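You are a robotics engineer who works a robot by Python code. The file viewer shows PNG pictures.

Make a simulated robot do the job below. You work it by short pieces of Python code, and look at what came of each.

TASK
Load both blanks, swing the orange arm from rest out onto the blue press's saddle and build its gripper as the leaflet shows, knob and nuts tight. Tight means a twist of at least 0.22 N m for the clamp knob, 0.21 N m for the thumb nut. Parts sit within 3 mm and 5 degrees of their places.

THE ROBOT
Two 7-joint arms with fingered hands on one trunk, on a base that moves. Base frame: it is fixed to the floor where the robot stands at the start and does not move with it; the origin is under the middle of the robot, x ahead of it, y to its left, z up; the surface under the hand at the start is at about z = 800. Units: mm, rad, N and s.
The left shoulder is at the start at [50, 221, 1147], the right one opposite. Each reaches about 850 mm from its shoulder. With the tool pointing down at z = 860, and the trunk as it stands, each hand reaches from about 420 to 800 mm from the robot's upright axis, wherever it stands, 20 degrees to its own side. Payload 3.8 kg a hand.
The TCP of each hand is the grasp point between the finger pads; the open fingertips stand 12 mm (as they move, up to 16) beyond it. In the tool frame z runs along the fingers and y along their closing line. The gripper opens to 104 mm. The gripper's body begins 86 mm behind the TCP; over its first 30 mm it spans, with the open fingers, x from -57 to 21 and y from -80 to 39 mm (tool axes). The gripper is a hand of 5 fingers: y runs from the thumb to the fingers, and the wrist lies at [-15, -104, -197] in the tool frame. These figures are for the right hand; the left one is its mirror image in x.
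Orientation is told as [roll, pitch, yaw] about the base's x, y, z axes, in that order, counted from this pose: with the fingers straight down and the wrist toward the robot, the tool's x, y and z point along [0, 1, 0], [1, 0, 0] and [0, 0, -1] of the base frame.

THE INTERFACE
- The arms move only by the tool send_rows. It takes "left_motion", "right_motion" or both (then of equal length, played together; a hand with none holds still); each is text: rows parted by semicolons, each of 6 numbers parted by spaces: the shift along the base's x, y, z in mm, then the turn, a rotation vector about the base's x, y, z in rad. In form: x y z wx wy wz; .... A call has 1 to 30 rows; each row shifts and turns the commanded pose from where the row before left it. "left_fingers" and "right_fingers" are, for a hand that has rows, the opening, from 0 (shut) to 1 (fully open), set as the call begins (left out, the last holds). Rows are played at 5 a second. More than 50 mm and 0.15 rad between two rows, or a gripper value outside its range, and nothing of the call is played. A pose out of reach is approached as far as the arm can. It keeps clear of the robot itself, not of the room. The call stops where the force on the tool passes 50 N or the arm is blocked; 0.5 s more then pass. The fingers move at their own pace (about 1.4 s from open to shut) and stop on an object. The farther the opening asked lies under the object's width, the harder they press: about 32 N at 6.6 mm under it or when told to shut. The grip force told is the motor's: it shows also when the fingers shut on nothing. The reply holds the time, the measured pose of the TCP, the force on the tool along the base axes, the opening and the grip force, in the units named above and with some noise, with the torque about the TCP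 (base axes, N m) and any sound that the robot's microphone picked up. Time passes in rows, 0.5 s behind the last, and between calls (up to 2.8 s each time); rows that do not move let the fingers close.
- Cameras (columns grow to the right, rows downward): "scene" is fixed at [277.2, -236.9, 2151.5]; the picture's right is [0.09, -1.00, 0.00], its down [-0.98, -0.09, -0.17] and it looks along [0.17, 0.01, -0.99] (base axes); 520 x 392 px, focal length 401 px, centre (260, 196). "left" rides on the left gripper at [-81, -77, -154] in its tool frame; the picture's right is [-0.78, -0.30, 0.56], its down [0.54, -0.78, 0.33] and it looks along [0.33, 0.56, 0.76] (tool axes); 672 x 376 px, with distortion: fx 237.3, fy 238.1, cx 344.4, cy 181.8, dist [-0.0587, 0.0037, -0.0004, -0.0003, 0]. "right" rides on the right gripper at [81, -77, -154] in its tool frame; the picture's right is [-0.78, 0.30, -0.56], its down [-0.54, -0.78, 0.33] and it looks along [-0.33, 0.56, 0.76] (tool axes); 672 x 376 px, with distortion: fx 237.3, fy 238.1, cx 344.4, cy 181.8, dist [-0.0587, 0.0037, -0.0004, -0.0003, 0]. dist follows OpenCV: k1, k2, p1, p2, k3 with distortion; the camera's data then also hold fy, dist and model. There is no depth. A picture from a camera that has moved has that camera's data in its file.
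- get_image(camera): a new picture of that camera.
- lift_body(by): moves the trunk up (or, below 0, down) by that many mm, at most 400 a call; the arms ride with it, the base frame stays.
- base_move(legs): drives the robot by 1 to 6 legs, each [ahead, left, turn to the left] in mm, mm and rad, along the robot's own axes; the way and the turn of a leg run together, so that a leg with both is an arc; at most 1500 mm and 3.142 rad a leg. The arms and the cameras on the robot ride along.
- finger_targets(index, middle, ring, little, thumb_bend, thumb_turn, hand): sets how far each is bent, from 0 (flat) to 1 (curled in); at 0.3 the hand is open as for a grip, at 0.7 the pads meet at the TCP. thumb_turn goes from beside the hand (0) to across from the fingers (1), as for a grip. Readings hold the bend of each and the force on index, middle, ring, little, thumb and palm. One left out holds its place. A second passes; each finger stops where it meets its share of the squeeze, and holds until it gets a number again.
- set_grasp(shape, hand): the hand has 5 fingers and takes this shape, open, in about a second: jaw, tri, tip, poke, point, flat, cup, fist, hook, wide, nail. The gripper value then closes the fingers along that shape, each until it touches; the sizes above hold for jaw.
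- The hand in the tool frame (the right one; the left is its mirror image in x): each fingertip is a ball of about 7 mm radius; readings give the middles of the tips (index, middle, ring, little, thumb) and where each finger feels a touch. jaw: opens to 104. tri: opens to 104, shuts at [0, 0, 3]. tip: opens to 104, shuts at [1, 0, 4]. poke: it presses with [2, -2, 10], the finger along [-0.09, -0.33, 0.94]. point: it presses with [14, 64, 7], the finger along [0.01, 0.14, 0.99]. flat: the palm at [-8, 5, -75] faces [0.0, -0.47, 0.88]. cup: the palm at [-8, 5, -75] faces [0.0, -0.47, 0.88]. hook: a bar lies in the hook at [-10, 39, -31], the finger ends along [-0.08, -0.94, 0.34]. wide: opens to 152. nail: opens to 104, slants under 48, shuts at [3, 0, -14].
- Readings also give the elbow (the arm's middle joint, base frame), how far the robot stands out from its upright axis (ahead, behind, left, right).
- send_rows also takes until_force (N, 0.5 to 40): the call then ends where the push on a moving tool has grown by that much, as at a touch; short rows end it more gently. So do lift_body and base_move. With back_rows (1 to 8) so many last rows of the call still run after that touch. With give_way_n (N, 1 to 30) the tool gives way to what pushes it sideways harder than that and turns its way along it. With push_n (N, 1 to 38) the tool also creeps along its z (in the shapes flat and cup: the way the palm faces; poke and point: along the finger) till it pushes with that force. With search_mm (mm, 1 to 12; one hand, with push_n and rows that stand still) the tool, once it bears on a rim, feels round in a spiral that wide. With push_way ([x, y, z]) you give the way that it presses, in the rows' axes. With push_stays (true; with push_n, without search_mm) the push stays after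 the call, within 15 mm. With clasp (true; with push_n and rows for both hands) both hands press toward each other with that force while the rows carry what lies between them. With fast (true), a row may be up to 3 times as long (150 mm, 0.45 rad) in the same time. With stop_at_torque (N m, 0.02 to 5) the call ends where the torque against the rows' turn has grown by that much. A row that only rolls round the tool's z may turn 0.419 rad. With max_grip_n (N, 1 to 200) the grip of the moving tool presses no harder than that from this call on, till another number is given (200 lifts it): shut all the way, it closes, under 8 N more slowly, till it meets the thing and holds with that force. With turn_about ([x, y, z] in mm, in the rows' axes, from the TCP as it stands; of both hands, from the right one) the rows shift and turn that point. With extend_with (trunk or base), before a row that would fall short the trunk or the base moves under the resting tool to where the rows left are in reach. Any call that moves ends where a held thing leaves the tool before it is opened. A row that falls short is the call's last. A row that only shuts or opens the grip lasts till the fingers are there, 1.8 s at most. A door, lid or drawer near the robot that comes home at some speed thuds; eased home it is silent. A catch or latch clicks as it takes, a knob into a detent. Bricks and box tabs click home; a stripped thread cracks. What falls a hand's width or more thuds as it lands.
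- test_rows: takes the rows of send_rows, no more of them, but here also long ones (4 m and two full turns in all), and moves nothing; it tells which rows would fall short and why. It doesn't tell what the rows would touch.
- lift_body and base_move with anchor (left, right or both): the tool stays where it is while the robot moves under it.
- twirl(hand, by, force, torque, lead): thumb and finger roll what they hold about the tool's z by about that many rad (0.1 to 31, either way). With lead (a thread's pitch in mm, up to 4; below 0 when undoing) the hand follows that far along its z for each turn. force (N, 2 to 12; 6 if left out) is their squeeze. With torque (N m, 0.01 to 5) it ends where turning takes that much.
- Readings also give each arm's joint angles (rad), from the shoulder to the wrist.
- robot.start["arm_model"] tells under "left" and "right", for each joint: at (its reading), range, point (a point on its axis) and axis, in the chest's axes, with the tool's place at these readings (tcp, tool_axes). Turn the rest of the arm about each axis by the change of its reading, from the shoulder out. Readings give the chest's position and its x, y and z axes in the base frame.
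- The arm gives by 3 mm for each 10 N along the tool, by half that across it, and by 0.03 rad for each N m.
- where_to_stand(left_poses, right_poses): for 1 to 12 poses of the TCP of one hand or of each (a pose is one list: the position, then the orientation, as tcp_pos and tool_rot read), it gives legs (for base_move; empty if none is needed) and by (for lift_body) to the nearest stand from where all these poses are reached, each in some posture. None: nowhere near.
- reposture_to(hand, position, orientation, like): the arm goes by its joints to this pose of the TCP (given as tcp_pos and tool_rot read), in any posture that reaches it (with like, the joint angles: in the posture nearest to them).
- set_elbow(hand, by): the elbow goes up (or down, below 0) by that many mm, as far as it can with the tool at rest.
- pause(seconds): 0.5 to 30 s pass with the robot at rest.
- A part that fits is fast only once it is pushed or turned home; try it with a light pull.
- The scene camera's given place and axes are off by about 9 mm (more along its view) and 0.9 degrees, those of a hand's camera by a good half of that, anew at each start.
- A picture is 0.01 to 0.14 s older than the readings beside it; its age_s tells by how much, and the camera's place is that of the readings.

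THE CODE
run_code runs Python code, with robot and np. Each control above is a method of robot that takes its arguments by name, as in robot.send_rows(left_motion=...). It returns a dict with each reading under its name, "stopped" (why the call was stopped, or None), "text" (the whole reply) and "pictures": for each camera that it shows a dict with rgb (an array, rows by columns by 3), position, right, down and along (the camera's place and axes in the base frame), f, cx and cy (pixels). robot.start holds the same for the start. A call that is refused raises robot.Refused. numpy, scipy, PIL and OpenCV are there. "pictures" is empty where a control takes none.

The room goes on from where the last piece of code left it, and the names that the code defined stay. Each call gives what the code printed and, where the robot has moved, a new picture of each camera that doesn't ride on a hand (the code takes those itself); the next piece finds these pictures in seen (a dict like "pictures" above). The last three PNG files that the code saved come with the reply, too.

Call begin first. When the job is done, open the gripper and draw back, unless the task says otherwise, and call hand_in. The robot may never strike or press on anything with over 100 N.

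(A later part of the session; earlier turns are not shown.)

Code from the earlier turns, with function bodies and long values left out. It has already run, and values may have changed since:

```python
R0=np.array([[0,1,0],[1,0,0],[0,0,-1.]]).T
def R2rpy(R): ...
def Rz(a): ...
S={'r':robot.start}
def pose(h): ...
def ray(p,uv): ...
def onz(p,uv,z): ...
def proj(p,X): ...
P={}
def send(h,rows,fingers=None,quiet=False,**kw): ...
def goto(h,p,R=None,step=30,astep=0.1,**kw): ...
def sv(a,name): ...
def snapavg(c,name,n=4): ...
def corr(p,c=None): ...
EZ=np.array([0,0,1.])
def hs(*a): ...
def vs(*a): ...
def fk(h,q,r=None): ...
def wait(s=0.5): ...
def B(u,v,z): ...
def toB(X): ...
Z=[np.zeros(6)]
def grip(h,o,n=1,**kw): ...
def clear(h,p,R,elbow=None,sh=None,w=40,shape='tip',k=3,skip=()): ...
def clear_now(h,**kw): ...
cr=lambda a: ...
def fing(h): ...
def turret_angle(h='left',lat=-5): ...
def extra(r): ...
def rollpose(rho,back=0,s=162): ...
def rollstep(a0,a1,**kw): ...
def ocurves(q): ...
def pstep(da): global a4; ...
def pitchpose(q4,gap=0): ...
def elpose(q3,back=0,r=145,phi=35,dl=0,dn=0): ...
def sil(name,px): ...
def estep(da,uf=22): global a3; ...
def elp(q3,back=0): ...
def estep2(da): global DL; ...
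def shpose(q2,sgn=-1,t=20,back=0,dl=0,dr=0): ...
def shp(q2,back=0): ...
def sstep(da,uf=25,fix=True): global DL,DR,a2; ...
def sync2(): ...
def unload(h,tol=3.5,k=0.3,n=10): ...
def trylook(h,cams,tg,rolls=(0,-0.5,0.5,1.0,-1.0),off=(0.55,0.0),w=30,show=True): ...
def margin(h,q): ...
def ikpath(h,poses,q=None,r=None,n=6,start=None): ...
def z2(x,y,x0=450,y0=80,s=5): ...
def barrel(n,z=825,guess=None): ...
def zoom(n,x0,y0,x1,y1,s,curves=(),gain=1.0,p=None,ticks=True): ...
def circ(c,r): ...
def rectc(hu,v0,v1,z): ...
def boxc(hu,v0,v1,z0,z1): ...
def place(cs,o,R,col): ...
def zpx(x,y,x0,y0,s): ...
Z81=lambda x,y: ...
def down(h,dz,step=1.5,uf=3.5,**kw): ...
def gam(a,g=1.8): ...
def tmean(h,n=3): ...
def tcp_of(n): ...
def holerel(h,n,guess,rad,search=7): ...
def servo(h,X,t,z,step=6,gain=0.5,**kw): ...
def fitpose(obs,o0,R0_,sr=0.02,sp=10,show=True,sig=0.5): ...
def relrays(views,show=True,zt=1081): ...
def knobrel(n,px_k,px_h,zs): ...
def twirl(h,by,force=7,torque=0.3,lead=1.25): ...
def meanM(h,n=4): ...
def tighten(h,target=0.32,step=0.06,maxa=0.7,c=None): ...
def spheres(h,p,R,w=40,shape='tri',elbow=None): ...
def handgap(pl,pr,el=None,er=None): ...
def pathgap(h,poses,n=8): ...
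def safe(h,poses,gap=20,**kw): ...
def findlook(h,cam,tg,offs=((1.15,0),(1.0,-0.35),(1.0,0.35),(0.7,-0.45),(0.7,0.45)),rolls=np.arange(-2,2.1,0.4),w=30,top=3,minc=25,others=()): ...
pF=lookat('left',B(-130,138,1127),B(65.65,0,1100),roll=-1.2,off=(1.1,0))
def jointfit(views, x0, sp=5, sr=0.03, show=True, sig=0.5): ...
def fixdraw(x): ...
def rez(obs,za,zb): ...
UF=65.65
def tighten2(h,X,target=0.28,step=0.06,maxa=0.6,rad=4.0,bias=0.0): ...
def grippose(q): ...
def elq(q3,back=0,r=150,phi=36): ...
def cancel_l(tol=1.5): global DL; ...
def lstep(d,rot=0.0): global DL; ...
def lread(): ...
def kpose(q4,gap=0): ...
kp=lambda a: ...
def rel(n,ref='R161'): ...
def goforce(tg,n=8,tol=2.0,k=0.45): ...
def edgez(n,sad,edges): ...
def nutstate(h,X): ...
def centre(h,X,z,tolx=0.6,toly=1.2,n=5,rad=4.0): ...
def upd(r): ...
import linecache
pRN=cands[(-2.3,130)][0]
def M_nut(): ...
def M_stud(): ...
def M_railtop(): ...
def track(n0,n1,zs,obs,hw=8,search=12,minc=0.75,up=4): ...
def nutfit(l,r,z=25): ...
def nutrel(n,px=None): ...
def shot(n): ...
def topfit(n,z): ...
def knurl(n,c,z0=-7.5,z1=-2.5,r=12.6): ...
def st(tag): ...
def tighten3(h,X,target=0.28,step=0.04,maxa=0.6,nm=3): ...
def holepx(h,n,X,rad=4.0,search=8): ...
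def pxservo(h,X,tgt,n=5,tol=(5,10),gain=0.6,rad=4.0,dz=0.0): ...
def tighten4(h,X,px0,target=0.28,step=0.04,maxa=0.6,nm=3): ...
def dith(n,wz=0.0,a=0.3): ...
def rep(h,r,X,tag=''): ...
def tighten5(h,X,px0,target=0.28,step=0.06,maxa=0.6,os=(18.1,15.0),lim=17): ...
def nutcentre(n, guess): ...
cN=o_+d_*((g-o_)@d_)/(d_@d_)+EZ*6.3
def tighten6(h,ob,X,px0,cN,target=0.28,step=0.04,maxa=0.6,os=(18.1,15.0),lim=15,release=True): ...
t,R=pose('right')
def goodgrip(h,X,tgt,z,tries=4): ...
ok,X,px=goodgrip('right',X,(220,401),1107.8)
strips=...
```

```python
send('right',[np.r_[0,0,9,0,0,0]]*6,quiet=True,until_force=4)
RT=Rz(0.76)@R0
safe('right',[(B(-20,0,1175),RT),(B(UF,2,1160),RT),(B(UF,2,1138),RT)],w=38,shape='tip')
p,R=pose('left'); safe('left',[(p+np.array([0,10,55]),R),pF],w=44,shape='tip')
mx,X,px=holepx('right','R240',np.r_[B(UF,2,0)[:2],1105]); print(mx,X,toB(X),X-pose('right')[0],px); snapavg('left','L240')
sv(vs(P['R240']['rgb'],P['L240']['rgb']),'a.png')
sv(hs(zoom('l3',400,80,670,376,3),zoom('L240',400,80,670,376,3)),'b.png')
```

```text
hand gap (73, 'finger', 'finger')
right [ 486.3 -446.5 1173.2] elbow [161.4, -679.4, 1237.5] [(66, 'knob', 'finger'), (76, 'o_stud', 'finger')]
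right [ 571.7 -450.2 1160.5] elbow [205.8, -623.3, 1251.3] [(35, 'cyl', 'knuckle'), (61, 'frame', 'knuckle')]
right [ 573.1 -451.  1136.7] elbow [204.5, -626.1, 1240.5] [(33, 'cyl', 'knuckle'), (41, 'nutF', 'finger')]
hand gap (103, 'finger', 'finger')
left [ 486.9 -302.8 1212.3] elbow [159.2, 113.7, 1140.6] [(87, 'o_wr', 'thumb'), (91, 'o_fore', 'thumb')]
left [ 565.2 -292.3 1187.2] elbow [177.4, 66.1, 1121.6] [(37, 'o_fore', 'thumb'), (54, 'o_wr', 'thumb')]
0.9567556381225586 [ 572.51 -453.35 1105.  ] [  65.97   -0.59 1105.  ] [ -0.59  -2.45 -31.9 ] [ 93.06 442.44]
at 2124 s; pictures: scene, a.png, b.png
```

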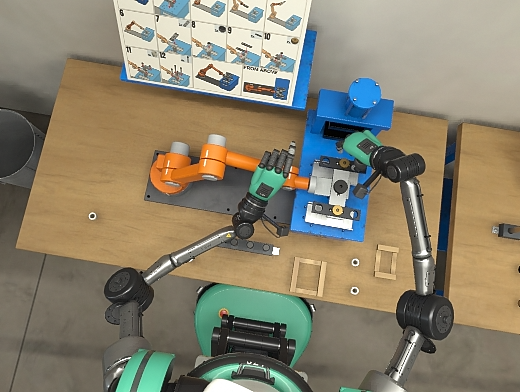

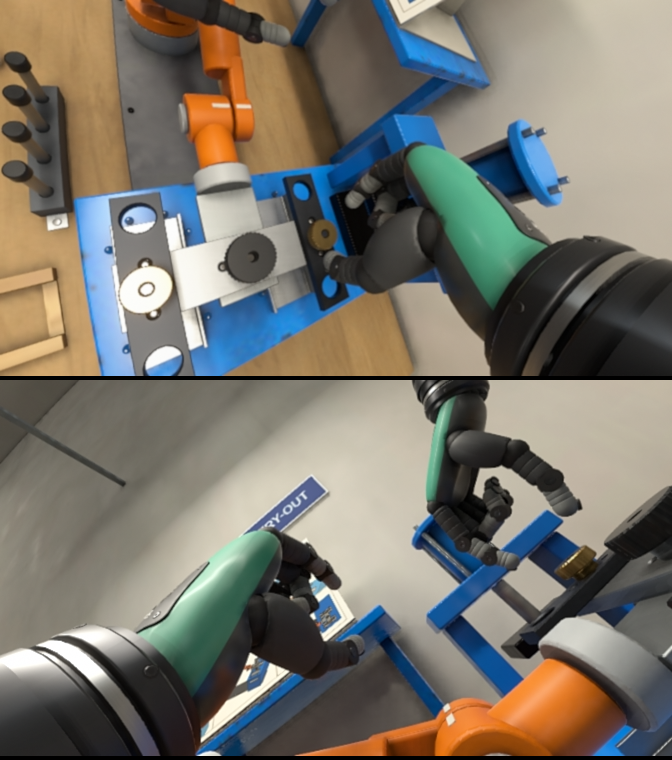

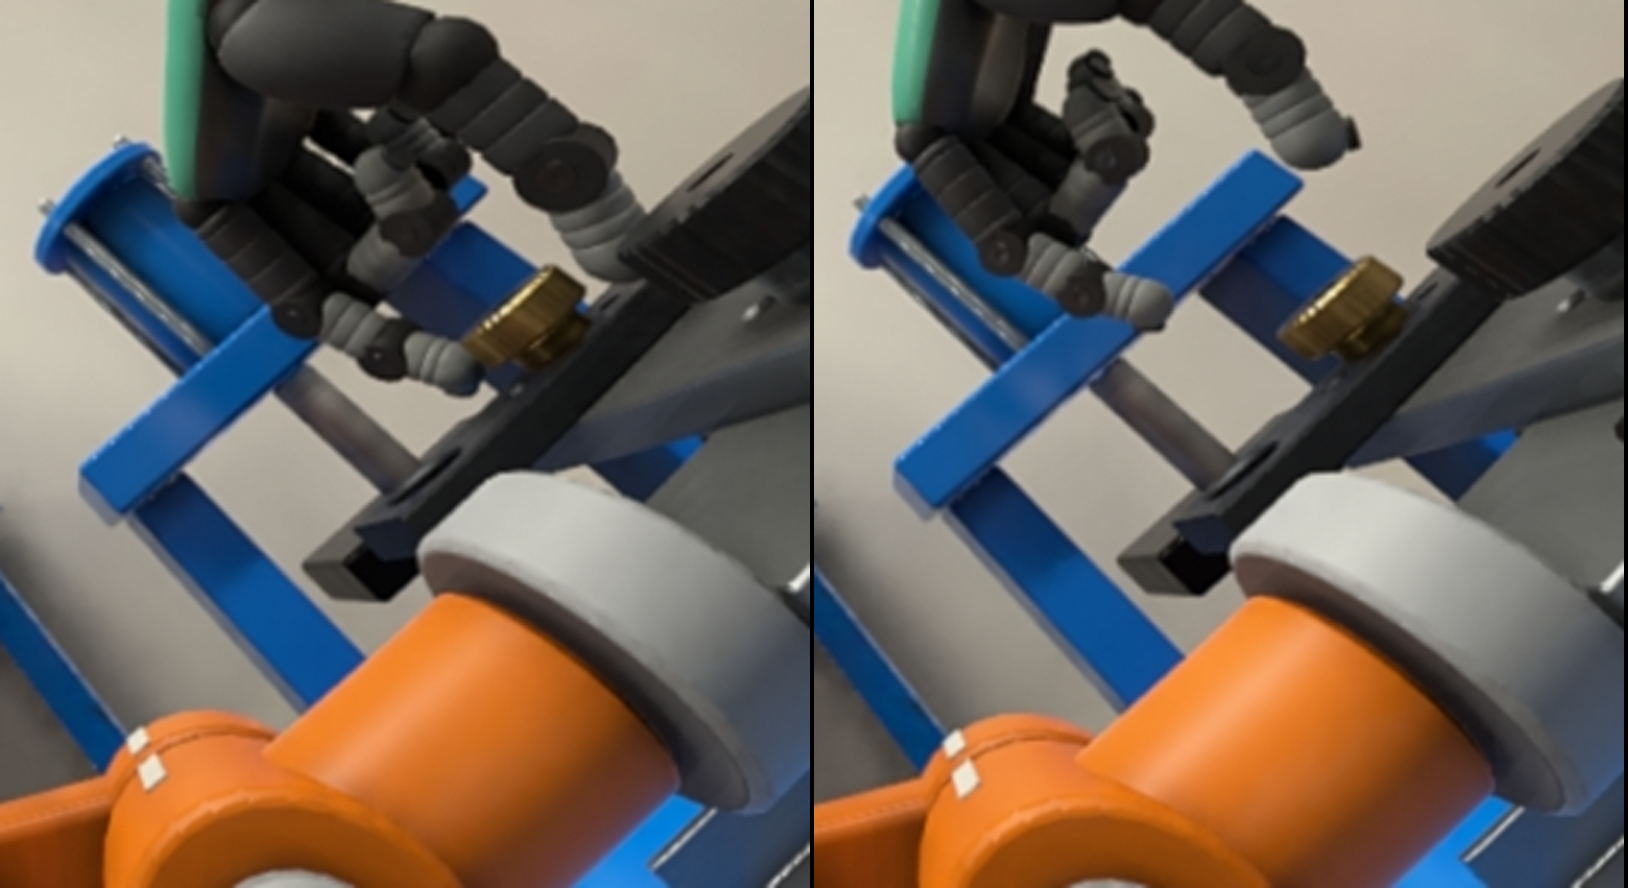

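```python
t,R=pose('right'); d=np.r_[(X-t)[:2]*0.8+np.array([-0.6,0.6]),1104.2-t[2]]
send('right',[np.r_[d/8,0,0,0]]*8,quiet=True,until_force=3); wait(0.6)
snapavg('left','L241',6); g=np.r_[X[:2],1099.5]; c,ar=nutcentre('L241',g); print(c,ar,proj(corr('L241'),g))
p=corr('L241'); o_,d_=ray(p,c); cF=o_+d_*((g-o_)@d_)/(d_@d_)+EZ*6.3
X=pxservo('right',X,(220,401),gain=0.6,tol=(3,4),n=4); snapavg('left','L241',4)
sv(zoom('L241',500,120,640,230,8,[(circ(cF-EZ*2.5,13),(0,255,0)),(circ(cF-EZ*7.5,13),(0,255,0))],gain=1.8),'a.png')
```

```text
[578.7  185.35] 776 [574.01 186.  ]
0.95 [210.74 395.74] move [-1.15  1.15] [ 572.8 -453.9 1105.4]
0.94 [214.81 400.59] move [-0.8   0.33] [ 572.6 -452.8 1105.2]
0.93 [220.06 396.01] move [0.31 0.62] [ 572.1 -451.9 1104.3]
0.93 [219.88 396.32] move [0.26 0.59] [ 572.1 -451.9 1104.3]
at 2130 s; pictures: scene, a.png
```

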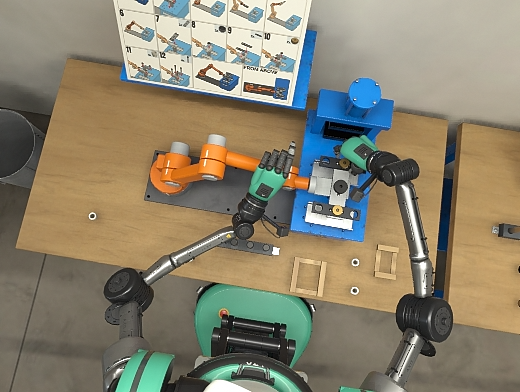

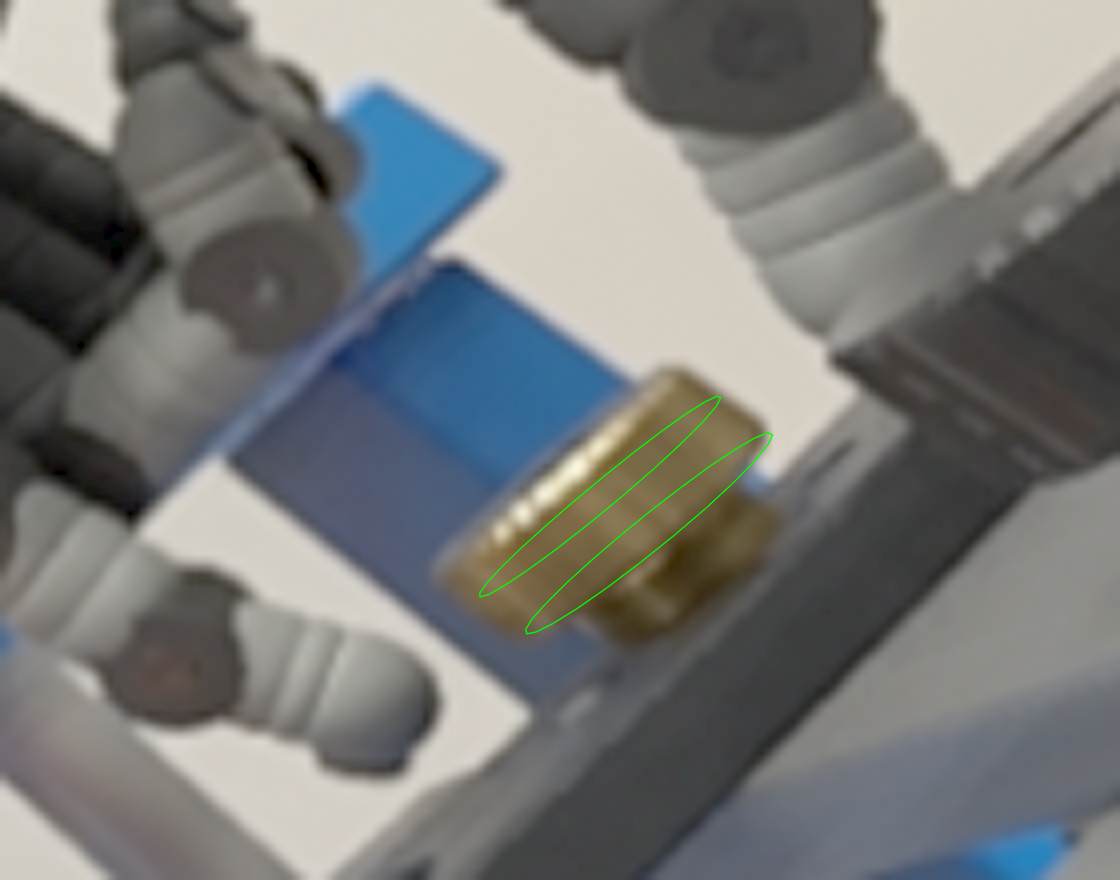

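```python
X[2]=1106
ok,X,px=goodgrip('right',X,(220,402),1105.3)
if ok:
    log,strips=tighten6('right','left',X,px[0],cF+EZ*1.0,target=0.295,maxa=0.6,os=(15.0,),lim=12)
    if strips: sv(vs(*[np.clip((s_.astype(float)/2-20)*2.0,0,255).astype(np.uint8) for s_ in strips]),'a.png')
```

```text
z [1105.6 1106.2 1105.6 1106.2 1105.6 1106.2]
0.92 [219.4  404.18] move [-0.23 -0.24] [ 571.7 -451.9 1105.5]
28.5 yaw 0.756 px [219. 404.] (0.92) t [571.7, -451.9, 1105.5] F [1.5, -0.1, 0.4] M [0.01, 0.02, 0.01] w 26.8 ff [0.1, 0.0] tipx [-0.7, 0.3] 
25 yaw 0.756 px [219. 403.] (0.92) t [571.6, -452.0, 1105.6] F [-1.1, 0.4, -0.2] M [0.0, 0.03, -0.03] w 24.0 ff [0.0, 0.5] tipx [0.4, 0.1] 
21.5 yaw 0.756 px [218. 405.] (0.94) t [571.8, -452.0, 1105.4] F [-0.8, -0.4, -0.4] M [-0.01, -0.02, 0.04] w 22.1 ff [3.3, 3.7] tipx [0.7, -0.5] 
18.2 yaw 0.756 px [219. 403.] (0.94) t [571.7, -452.1, 1105.4] F [-0.6, 0.4, -0.6] M [0.01, -0.01, -0.02] w 20.3 ff [13.7, 13.5] tipx [0.4, 0.1] 
15.0 yaw 0.759 px [220. 405.] (0.94) t [571.2, -451.7, 1105.6] F [-2.1, 0.2, 0.9] M [-0.03, 0.02, 0.09] w 17.5 ff [16.9, 18.0] tipx [0.4, 0.1] 
a 0.04 yaw 0.723 px [222. 405.] (0.95) t [571.4, -451.8, 1105.4] F [-0.3, 1.2, 0.2] M [-0.01, 0.02, 0.05] w 19.1 ff [19.1, 18.3] tipx [1.3, 0.1] 
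a 0.08 yaw 0.687 px [224. 408.] (0.95) t [570.2, -451.8, 1106.2] F [-0.7, 0.9, -0.5] M [0.0, 0.0, 0.13] w 18.6 ff [20.4, 19.5] tipx [0.0, -0.3] 
a 0.12 yaw 0.657 px [268. 436.] (0.91) t [569.8, -440.9, 1106.7] F [4.0, 16.7, 0.3] M [0.04, 0.03, 0.08] w 15.1 ff [19.3, 0.0] tipx [2.3, 9.7] 
GUARD
at 2143 s; pictures: scene, a.png
```

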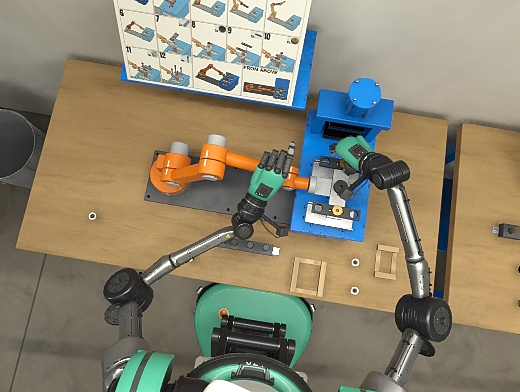

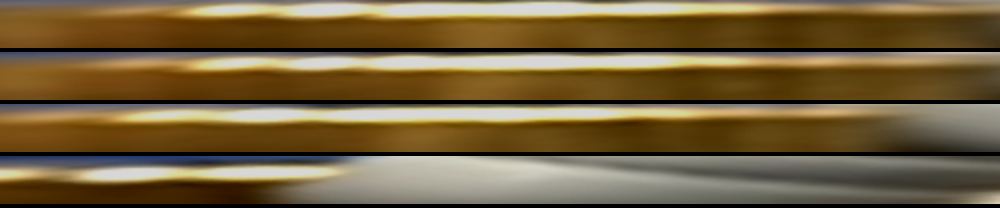

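```python
snapavg('left','L242',4); snapavg('right','R242',4); print(pose('right'),pose('left')[0],S['r']['chest position'])
sv(hs(zoom('L241',400,80,670,376,3),zoom('L242',400,80,670,376,3)),'b.png')
sv(P['R242']['rgb'],'a.png')
```

```text
(array([ 572.9, -439.1, 1106.3]), array([[-0.61,  0.79,  0.01],
       [ 0.79,  0.61,  0.01],
       [ 0.  ,  0.01, -1.  ]])) [ 564.4 -289.5 1187.6] [-65.0, -253.4, 1321.4]
at 2143 s; pictures: b.png, a.png
```

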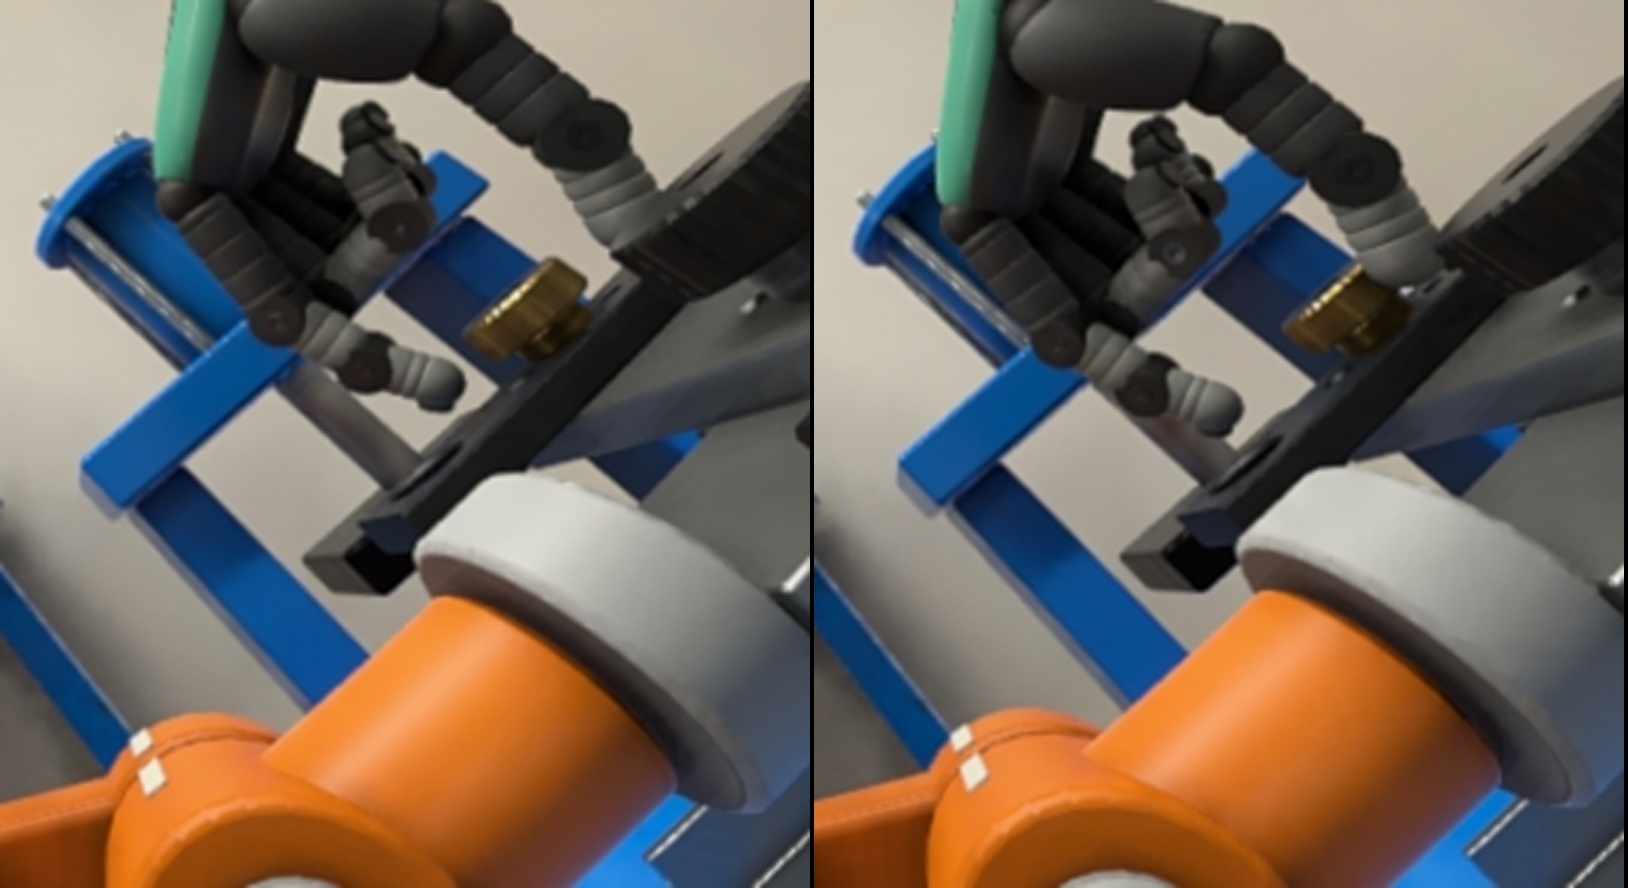

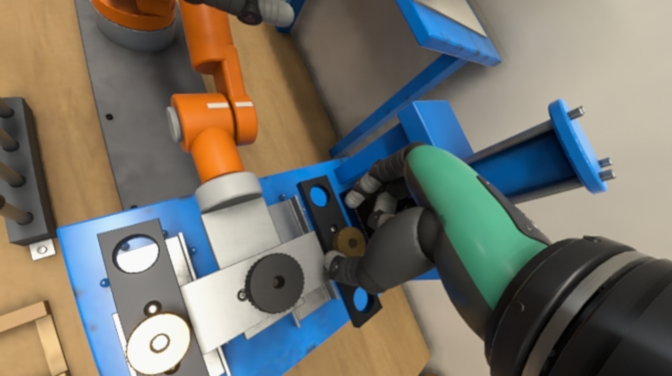

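```python
def tighten7(h,X,px0,target=0.3,step=0.04,maxa=0.6,os=(14.5,),cap=25,lim=12,rel=0.37):
    log=[]
    for o in os:
        r=send(h,Z*3,fingers=o/104,quiet=True,max_grip_n=cap); mx,px=rep(h,r,X,o)
        if mx<0.6 or abs(px[0]-px0)>lim-3 or np.linalg.norm(r[h+'_force'])>5: print('GUARD'); send(h,Z*3,fingers=rel,quiet=True); return []
    a=0
    while a<maxa-1e-6:
        r=send(h,[np.r_[0,0,0,0,0,-step/2]]*2,quiet=True); a+=step; mx,px=rep(h,r,X,'a %.2f'%a); log.append(r[h+'_moment'][2])
        if r['stopped'] or mx<0.6 or abs(px[0]-px0)>lim or np.linalg.norm(r[h+'_force'])>6.5: print('GUARD'); break
        if len(log)>2 and np.mean(log[-3:])>target: break
    send(h,Z*3,fingers=rel,quiet=True); return log
grip('right',0.5,n=3)
send('right',[np.r_[0,0,0.3,0,0,0]]*2,quiet=True,until_force=3); r=wait(0.6); print(pose('right')[0])
goto('right',np.r_[571.8,-452.2,1105.2],Rz(0.85)@R0,step=2,astep=0.04,quiet=True,until_force=3); wait(0.5); print(pose('right')[0],clear_now('right',w=50,shape='tip',skip=('nutF','railF','stB','xbar')))
grip('right',0.37,n=3)
ok,X,px=goodgrip('right',np.r_[571.8,-452.2,1106],(219,399),1104.7)
if ok: log=tighten7('right',X,px[0],target=0.295,os=(14.0,))
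```

```text
[ 572.8 -453.8 1106.9]
[ 571.4 -450.5 1104.2] [(28, 'knob', 'thumb'), (34, 'cyl', 'knuckle'), (38, 'o_pl3', 'thumb')]
z [1104.2 1105.5 1104.2 1105.5 1104.2 1105.5]
0.91 [232.12 412.16] move [ 1.5  -2.21] [ 571.3 -450.5 1104.2]
0.91 [225.43 404.94] move [ 0.75 -1.01] [ 572.1 -451.  1105.8]
0.90 [222.67 397.68] move [0.65 0.03] [ 572.1 -454.3 1104.7]
0.91 [218.1  398.82] move [-0.14  0.06] [ 571.9 -453.3 1104.6]
28.5 yaw 0.853 px [218. 399.] (0.92) t [572.0, -453.3, 1104.4] F [-0.3, -0.3, -0.1] M [0.0, -0.03, 0.04] w 28.2 ff [0.1, 0.0] tipx [-0.8, 0.1] 
25 yaw 0.853 px [218. 397.] (0.92) t [571.9, -453.6, 1104.4] F [-1.0, 0.2, 0.5] M [-0.03, 0.0, 0.02] w 27.0 ff [0.1, 0.6] tipx [-0.6, -0.1] 
21.5 yaw 0.850 px [218. 395.] (0.92) t [572.0, -453.6, 1104.4] F [-0.5, -1.1, 0.2] M [0.02, 0.01, -0.02] w 22.6 ff [7.6, 8.6] tipx [-0.1, -0.2] 
18.2 yaw 0.845 px [209. 389.] (0.95) t [572.4, -455.7, 1104.8] F [2.2, -2.5, 0.3] M [0.01, -0.01, -0.17] w 22.7 ff [17.6, 17.8] tipx [7.2, 1.7] 
retry, target [221.63 400.81]
z [1104.3 1104.8 1104.3 1104.8 1104.4 1104.8]
0.92 [219.21 396.8 ] move [-0.2   0.61] [ 573.3 -453.9 1104.3]
0.91 [218.43 406.01] move [-0.77 -0.55] [ 571.2 -451.3 1105.2]
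0.91 [221.32 395.27] move [0.22 0.73] [ 572.3 -453.8 1103.5]
0.91 [220.89 395.51] move [0.13 0.71] [ 572.3 -453.8 1103.6]
28.5 yaw 0.852 px [222. 396.] (0.91) t [572.2, -453.6, 1103.4] F [-0.7, -0.8, 1.3] M [0.01, 0.0, 0.05] w 28.1 ff [0.6, 1.7] tipx [0.7, -0.3] 
25 yaw 0.852 px [225. 397.] (0.92) t [572.0, -453.4, 1103.5] F [-1.2, -1.5, 1.5] M [-0.02, 0.03, -0.01] w 24.2 ff [2.6, 4.4] tipx [0.0, 0.2] 
21.5 yaw 0.852 px [223. 397.] (0.92) t [571.8, -453.5, 1103.8] F [-0.2, -1.0, 1.5] M [-0.03, -0.02, -0.04] w 21.5 ff [6.3, 7.8] tipx [-0.2, 0.2] 
18.2 yaw 0.864 px [302. 441.] (0.83) t [563.6, -441.6, 1102.9] F [-15.9, 11.3, 0.2] M [-0.03, 0.02, 0.03] w 17.0 ff [13.3, 8.6] tipx [2.6, 5.9] 
retry, target [219.17 393.7 ]
z [1105.9 1105.3 1105.7 1105.3 1105.5 1105.3]
0.90 [225.59 384.59] move [1.48 0.94] [ 572.3 -452.4 1103.6]
0.91 [222.34 392.99] move [ 0.55 -0.03] [ 573.8 -451.  1104.2]
0.91 [222.47 392.72] move [0.58 0.  ] [ 573.8 -451.  1104.1]
0.91 [222.81 392.84] move [ 0.63 -0.03] [ 573.8 -451.  1104.1]
28.5 yaw 0.855 px [220. 398.] (0.92) t [574.1, -451.0, 1104.3] F [1.6, 1.4, 0.6] M [0.03, 0.05, 0.0] w 27.2 ff [1.3, 0.3] tipx [1.4, -0.2] 
25 yaw 0.855 px [217. 392.] (0.92) t [574.1, -450.6, 1104.0] F [1.4, 1.2, -0.2] M [-0.01, 0.0, -0.03] w 23.7 ff [6.4, 5.1] tipx [0.2, -0.2] 
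21.5 yaw 0.855 px [217. 392.] (0.93) t [574.0, -450.8, 1104.1] F [-0.2, 0.8, 1.3] M [0.0, 0.0, 0.0] w 22.4 ff [7.4, 7.0] tipx [0.3, 0.5] 
18.2 yaw 0.855 px [217. 391.] (0.93) t [574.2, -451.0, 1103.9] F [0.8, 1.5, 0.6] M [0.04, -0.02, 0.03] w 21.3 ff [14.5, 14.0] tipx [-0.4, 0.8] 
retry, target [223.7  399.95]
z [1103.9 1104.3 1103.9 1104.3 1103.9 1104.3]
0.93 [213.73 389.73] move [-1.12  1.69] [ 573.7 -451.7 1104.9]
0.90 [224.58 398.65] move [0.2  0.13] [ 572.1 -450.8 1103.4]
28.5 yaw 0.856 px [225. 399.] (0.91) t [572.2, -450.7, 1103.4] F [-0.1, 0.5, 0.0] M [-0.02, 0.01, -0.02] w 27.6 ff [0.0, 0.0] tipx [-0.1, 0.3] 
25 yaw 0.854 px [226. 397.] (0.90) t [572.0, -450.9, 1103.4] F [0.0, -0.7, 1.3] M [-0.01, -0.03, -0.01] w 25.5 ff [3.6, 4.4] tipx [-0.2, 1.0] 
21.5 yaw 0.854 px [224. 398.] (0.92) t [572.0, -450.8, 1103.5] F [-0.4, -0.4, 1.0] M [0.0, -0.02, -0.01] w 22.8 ff [9.4, 9.8] tipx [0.1, 1.0] 
18.2 yaw 0.854 px [224. 394.] (0.92) t [571.4, -452.0, 1104.7] F [1.1, -2.9, 0.3] M [-0.02, -0.03, -0.12] w 22.8 ff [19.0, 20.0] tipx [1.9, 0.5] 
14.0 yaw 0.863 px [262. 419.] (0.90) t [567.0, -445.6, 1103.9] F [-10.1, 5.3, 0.0] M [0.04, 0.05, 0.16] w 19.5 ff [26.3, 23.6] tipx [2.6, -0.5] 
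GUARD
at 2196 s; pictures: scene
```

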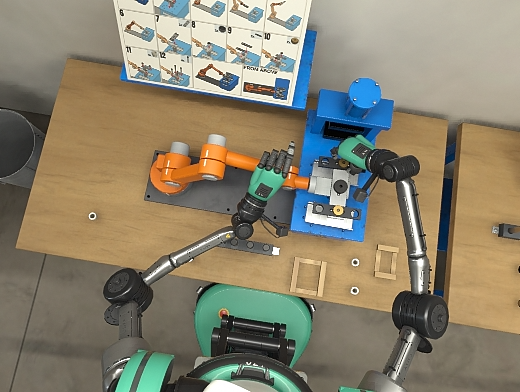

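```python
snapavg('left','L243',4)
send('right',[np.r_[0,0,0.5,0,0,0]]*2,quiet=True,until_force=3); wait(0.6)
def probe(h,X,tgt,z,yaws,n=2,rel=0.33,f=4,rad=4.0):
    out=[]
    for y in yaws:
        t,R=pose(h); dy=y-R2rpy(R)[2]; k=max(1,int(abs(dy)/0.05))
        send(h,[np.r_[0,0,np.clip(z-t[2],-1.5,1.5)*0.4/k,0,0,dy/k]]*k,quiet=True,until_force=3); wait(0.5)
        mx,X,px=holepx(h,'tmp',X,rad); d=X-onz(corr('tmp'),zpx(*tgt,310,160,6),X[2])
        if np.abs(d).max()>1: send(h,[np.r_[d[:2]*0.7,0,0,0,0]],quiet=True)
        ph=[];ws=[]
        for j in range(n):
            send(h,Z*3,fingers=0.22,quiet=True,max_grip_n=f); r=wait(0.5); tc=r.get(h+'_touch'); tp=r[h+'_fingertips']
            if tc and tc[0] and tc[4]:
                ph.append(-(tc[0][0]-tp[0][0])/6.5); ph.append((tc[4][0]-tp[4][0])/6.5); ws.append(tc[0][1]-tc[4][1])
            mx,X,px=holepx(h,'tmp',X,rad); send(h,Z*2,fingers=rel,quiet=True)
        print('yaw %.2f'%R2rpy(pose(h)[1])[2],'phi',np.round(ph,2),'mean %.2f'%np.mean(ph),'w',np.round(ws,1),px.round(),r[h+'_finger forces'][0]); out.append((y,np.mean(ph)))
    return out,X
X=pxservo('right',np.r_[572,-452,1106],(220,400),gain=0.6,tol=(4,5),n=4)
out,X=probe('right',X,(220,400),1105.2,np.arange(0.9,0.15,-0.1))
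sv(hs(zoom('L241',400,80,670,376,3),zoom('L243',400,80,670,376,3)),'b.png')
```

```text
0.92 [216.62 400.06] move [-0.55  0.12] [ 571.8 -451.3 1105.2]
yaw 0.90 phi [-0.12 -0.12 -0.06 -0.17] mean -0.12 w [26.5 28. ] [215. 402.] 3.6
yaw 0.80 phi [-0.06  0.02  0.02  0.14] mean 0.03 w [25.9 27.3] [221. 401.] 3.1
yaw 0.70 phi [0.18 0.23 0.03 0.28] mean 0.18 w [28.  26.3] [219. 401.] 2.8
yaw 0.60 phi [0.4  0.15 0.2  0.11] mean 0.22 w [28.4 27.6] [221. 399.] 1.3
yaw 0.50 phi [-0.18  0.15 -0.34  0.08] mean -0.07 w [27.5 28.5] [221. 399.] 3.0
yaw 0.40 phi [-0.18 -0.02 -0.25 -0.23] mean -0.17 w [27.7 27.8] [223. 397.] 2.4
yaw 0.30 phi [-0.12 -0.06 -0.22 -0.11] mean -0.13 w [27.3 27.7] [221. 400.] 3.0
yaw 0.20 phi [ 0.06  0.05 -0.15 -0.18] mean -0.06 w [26.7 26.5] [220. 400.] 2.0
at 2267 s; pictures: scene, b.png
```

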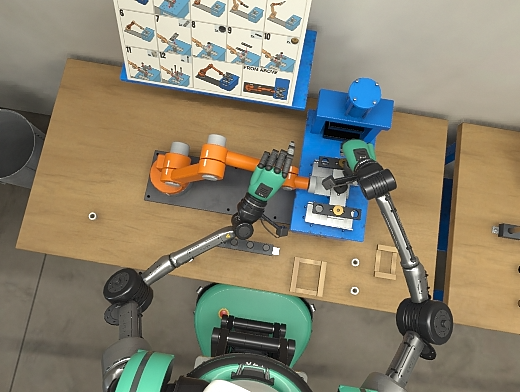

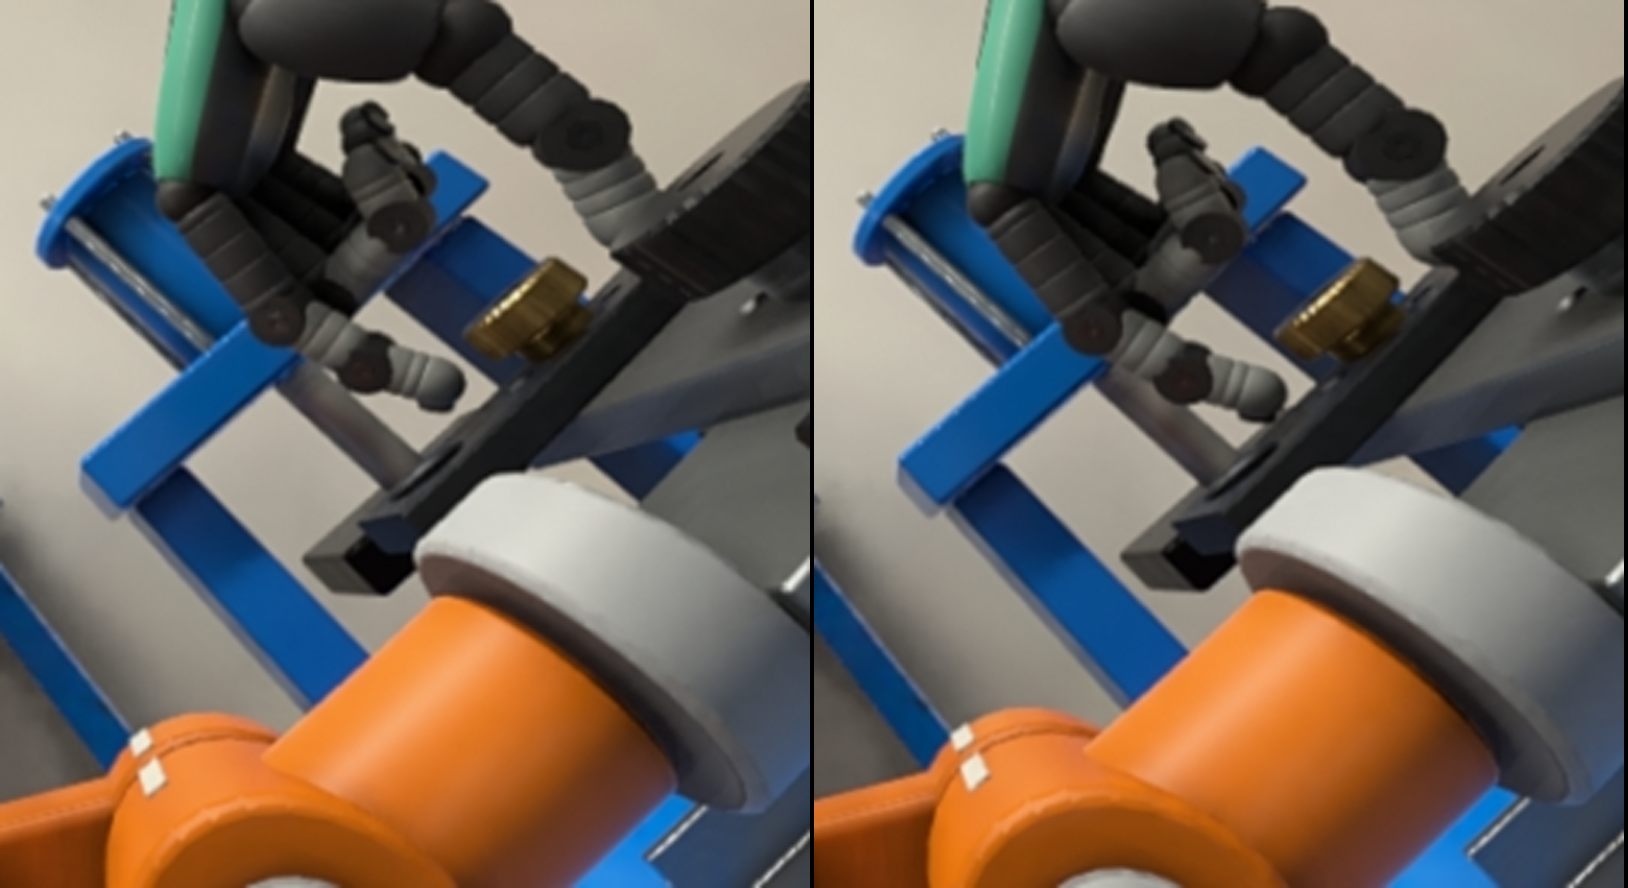

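```python
out,X=probe('right',X,(220,401),1105.5,[0.82],n=1)
X=pxservo('right',X,(220,401),gain=0.6,tol=(3,4),n=3); print(fk('right',S['r']['right_joint angles'])[0])
good=True; ps=[]
for o in (25,21.5,18.2):
    r=send('right',Z*3,fingers=o/104,quiet=True,max_grip_n=24); mx,px=rep('right',r,X,o); ps.append(px); print('   ',r.get('right_touch'))
    if abs(px[0]-ps[0][0])>6: good=False; send('right',Z*3,fingers=0.36,quiet=True); break
if good: log=tighten7('right',X,px[0],target=0.295,os=(14.8,),cap=24,maxa=0.68)
```

```text
yaw 0.82 phi [-0.   -0.03] mean -0.02 w [26.8] [225. 398.] 2.0
0.91 [225.4  394.67] move [1.2  0.57] [ 571.8 -449.9 1105.2]
0.92 [222.62 403.49] move [ 0.29 -0.43] [ 572.3 -450.3 1105.2]
[ 572.07 -448.55 1104.7 ]
25 yaw 0.821 px [221. 401.] (0.92) t [572.3, -450.6, 1105.4] F [-1.4, -0.5, 0.2] M [-0.01, 0.02, 0.01] w 23.9 ff [5.3, 5.8] tipx [0.1, 0.2] 
    [[0.3, 12.3, 4.6], None, None, None, [0.3, -13.8, 2.8]]
21.5 yaw 0.821 px [219. 403.] (0.93) t [572.3, -450.6, 1105.7] F [-0.7, 0.2, 1.0] M [0.01, 0.03, 0.0] w 22.5 ff [7.3, 7.6] tipx [0.1, -0.1] 
    [[-0.4, 13.2, 4.0], None, None, None, [0.0, -14.3, 2.6]]
18.2 yaw 0.821 px [217. 399.] (0.94) t [573.0, -450.3, 1106.3] F [-0.9, 0.2, -0.5] M [-0.03, -0.01, 0.01] w 20.4 ff [15.0, 15.8] tipx [1.4, -0.1] 
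    [[1.0, 13.1, 5.2], None, None, None, [-0.4, -13.9, 3.0]]
14.8 yaw 0.821 px [219. 403.] (0.94) t [572.9, -449.7, 1105.6] F [-0.2, 0.3, -0.4] M [0.0, 0.01, -0.04] w 20.3 ff [21.7, 22.1] tipx [-0.7, -0.1] 
a 0.04 yaw 0.787 px [223. 404.] (0.94) t [572.6, -449.7, 1105.4] F [-1.2, 1.8, 1.7] M [0.04, -0.01, 0.01] w 20.2 ff [22.6, 21.9] tipx [0.0, -1.2] 
a 0.08 yaw 0.746 px [224. 405.] (0.94) t [572.4, -449.4, 1105.4] F [-0.2, 1.1, 0.4] M [0.06, -0.01, 0.06] w 20.2 ff [22.6, 22.5] tipx [0.0, -2.0] 
a 0.12 yaw 0.705 px [224. 404.] (0.94) t [571.9, -449.2, 1105.5] F [-0.7, 1.9, 0.7] M [0.03, 0.0, 0.09] w 19.8 ff [23.9, 23.0] tipx [1.5, -2.0] 
a 0.16 yaw 0.663 px [225. 404.] (0.95) t [571.8, -449.0, 1105.5] F [-1.3, 0.7, 0.5] M [-0.01, 0.0, 0.16] w 19.7 ff [24.1, 23.5] tipx [1.5, -2.8] 
a 0.20 yaw 0.626 px [226. 405.] (0.94) t [571.8, -449.1, 1105.5] F [-0.6, 2.3, 0.2] M [0.04, -0.02, 0.18] w 19.7 ff [24.7, 23.6] tipx [1.5, -2.8] 
a 0.24 yaw 0.583 px [225. 404.] (0.94) t [571.9, -449.2, 1105.4] F [0.7, 1.3, 0.9] M [0.04, 0.01, 0.19] w 20.0 ff [24.8, 23.9] tipx [1.5, -2.8] 
a 0.28 yaw 0.549 px [225. 405.] (0.95) t [572.0, -449.1, 1105.4] F [-0.3, 1.1, 0.8] M [0.0, 0.0, 0.24] w 20.0 ff [25.3, 24.9] tipx [1.5, -2.8] 
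a 0.32 yaw 0.507 px [222. 404.] (0.95) t [572.3, -449.6, 1105.4] F [0.1, 0.2, 0.0] M [0.02, -0.02, 0.3] w 20.1 ff [25.8, 25.7] tipx [1.5, -1.8] 
a 0.36 yaw 0.470 px [221. 400.] (0.94) t [571.4, -450.0, 1106.0] F [0.6, -1.9, 3.0] M [0.06, -0.03, 0.26] w 20.0 ff [23.9, 24.7] tipx [2.8, -1.8] 
a 0.40 yaw 0.430 px [220. 402.] (0.93) t [571.4, -449.9, 1106.1] F [0.5, -1.9, 1.3] M [0.05, 0.02, 0.3] w 20.0 ff [24.4, 25.6] tipx [2.2, -0.5] 
t=2288.0 right pos [577.2, -438.4, 1106.7] rot [0.01, -0.006, 0.385] F [9.0, 10.7, 1.4] M [0.0, 0.01, -0.08] w 12.8 g 0.1 stop: stopped in row 2 (right hand): the held thing left the tool; the commanded pose is now the measured one right_touch=[None, None, None, None, [0.9, -4.0, 0.8]] right joints allow a turn about the tool's z of=[2.094, -1.047] stopped in row 2 (right hand)=the held thing left the tool; the commanded pose is now the measured one
a 0.44 yaw 0.385 px [251. 494.] (-1.00) t [577.2, -438.4, 1106.7] F [9.0, 10.7, 1.4] M [0.0, 0.01, -0.08] w 12.8 ff [0.0, 14.0] tipx [0.1, 7.3] stopped in row 2 (right hand): the held thing left the tool; the commanded pose is now the measured one
GUARD
at 2291 s; pictures: scene
```

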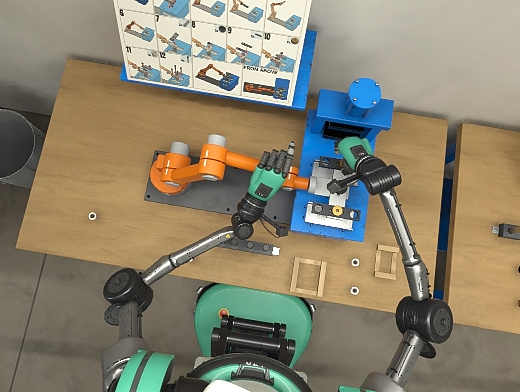

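```python
grip('right',0.5,n=3); print(pose('right')[0]); fing('right')
send('right',[np.r_[0,0,7,0,0,0]]*3,quiet=True,until_force=4)
goto('right',np.r_[572.3,-450.5,1127],Rz(0.85)@R0,step=4,astep=0.05,quiet=True); wait(0.5); grip('right',0.36,n=3)
mx,X,px=holepx('right','R244',np.r_[572.3,-450.5,1106]); t=pose('right')[0]; print(mx,X,t)
send('right',[np.r_[(X-t)[:2]*0.7/6,(1105.5-t[2])/6,0,0,0]]*6,quiet=True,until_force=3); wait(0.5)
X=pxservo('right',X,(220,401),gain=0.6,tol=(4,5),n=3)
out,X=probe('right',X,(220,401),1105.5,[0.88,0.78,0.68,0.58])
print('centre',[round(a+b,2) for a,b in out])
```

```text
[ 576.  -442.  1106.9]
right w 52.1 g 0.0 ff [0.0, 0.1, 0.1, 0.0, 0.1, 0.0] tips [[0.4, 32.9, 4.4], [0.0, -34.5, 2.8]] F [0.0, -0.11, -0.08] M [0.0, 0.01, 0.01]
0.9722997546195984 [ 571.26 -452.24 1106.  ] [ 572.4 -449.1 1126.2]
0.92 [213.57 408.59] move [-1.41 -0.72] [ 572.6 -450.7 1106.1]
0.90 [218.78 405.12] move [-0.4  -0.48] [ 572.  -451.1 1105.5]
yaw 0.88 phi [-0.14 -0.05 -0.28 -0.2 ] mean -0.17 w [27.9 26.9] [220. 399.] 3.1
yaw 0.78 phi [ 0.06 -0.05  0.02  0.06] mean 0.02 w [27.5 26.7] [223. 400.] 2.5
yaw 0.68 phi [-0.03  0.18  0.06  0.17] mean 0.10 w [27.8 27.8] [223. 400.] 2.1
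yaw 0.58 phi [0.11 0.06 0.22 0.23] mean 0.15 w [28.8 27.9] [220. 399.] 1.7
centre [np.float64(0.71), np.float64(0.8), np.float64(0.78), np.float64(0.73)]
at 2334 s; pictures: scene
```

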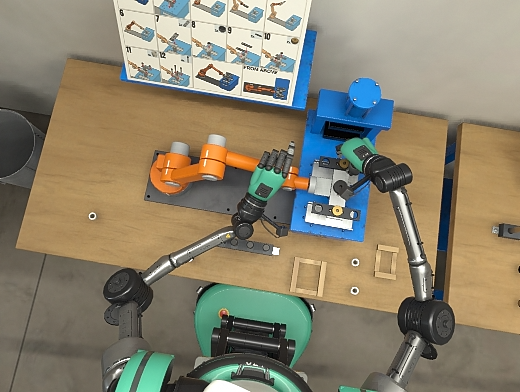

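```python
send('right',[np.r_[0,0,9,0,0,0]]*6,quiet=True,until_force=4)
safe('right',[(B(-20,-60,1185),Rz(0.7)@R0),(pRN[0]+np.array([-20,-50,50]),pRN[1]),pRN],w=38,shape='tip')
snapavg('right','R245',6)
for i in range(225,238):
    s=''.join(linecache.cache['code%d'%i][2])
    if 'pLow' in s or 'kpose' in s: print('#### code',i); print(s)
sv(hs(zoom('R208',0,0,330,330,3,gain=1.6),zoom('R245',0,0,330,330,3,gain=1.6)),'a.png')
```

```text
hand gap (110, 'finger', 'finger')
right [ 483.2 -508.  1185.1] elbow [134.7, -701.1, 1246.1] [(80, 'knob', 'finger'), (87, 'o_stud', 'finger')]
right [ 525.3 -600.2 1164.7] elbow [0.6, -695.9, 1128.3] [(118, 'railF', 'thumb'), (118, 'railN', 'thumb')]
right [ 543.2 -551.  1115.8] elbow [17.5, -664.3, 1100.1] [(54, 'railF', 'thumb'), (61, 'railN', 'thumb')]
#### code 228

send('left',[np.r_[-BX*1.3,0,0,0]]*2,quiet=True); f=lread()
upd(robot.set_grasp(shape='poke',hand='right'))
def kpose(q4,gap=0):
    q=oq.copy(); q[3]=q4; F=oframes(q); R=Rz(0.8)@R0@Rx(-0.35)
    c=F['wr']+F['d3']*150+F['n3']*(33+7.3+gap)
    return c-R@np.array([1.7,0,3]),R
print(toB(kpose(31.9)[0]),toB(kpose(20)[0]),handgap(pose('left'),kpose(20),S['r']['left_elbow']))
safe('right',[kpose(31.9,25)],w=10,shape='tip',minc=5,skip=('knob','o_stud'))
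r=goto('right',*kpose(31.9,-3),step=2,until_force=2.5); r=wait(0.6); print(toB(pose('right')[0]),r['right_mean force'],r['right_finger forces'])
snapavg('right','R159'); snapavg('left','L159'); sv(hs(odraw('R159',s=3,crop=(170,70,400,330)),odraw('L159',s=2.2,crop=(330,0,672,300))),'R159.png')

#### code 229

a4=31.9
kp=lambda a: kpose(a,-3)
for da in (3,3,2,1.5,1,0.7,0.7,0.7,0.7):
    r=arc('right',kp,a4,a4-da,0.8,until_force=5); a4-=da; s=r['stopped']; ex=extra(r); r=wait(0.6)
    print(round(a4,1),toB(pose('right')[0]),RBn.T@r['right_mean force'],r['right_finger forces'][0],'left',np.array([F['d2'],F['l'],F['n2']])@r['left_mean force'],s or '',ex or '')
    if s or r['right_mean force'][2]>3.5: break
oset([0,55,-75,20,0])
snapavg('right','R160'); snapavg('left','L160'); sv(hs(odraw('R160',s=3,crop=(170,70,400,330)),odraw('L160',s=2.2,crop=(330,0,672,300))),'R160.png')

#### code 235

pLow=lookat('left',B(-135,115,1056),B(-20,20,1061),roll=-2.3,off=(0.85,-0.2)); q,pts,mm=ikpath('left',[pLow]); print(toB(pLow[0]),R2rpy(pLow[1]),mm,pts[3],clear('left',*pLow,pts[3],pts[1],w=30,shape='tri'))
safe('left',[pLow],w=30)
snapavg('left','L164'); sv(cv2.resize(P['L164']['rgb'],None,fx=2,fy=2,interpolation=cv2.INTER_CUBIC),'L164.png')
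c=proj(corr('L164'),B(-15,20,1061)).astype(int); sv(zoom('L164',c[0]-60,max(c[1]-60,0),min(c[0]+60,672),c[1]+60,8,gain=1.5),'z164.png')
at 2342 s; pictures: scene, a.png
```

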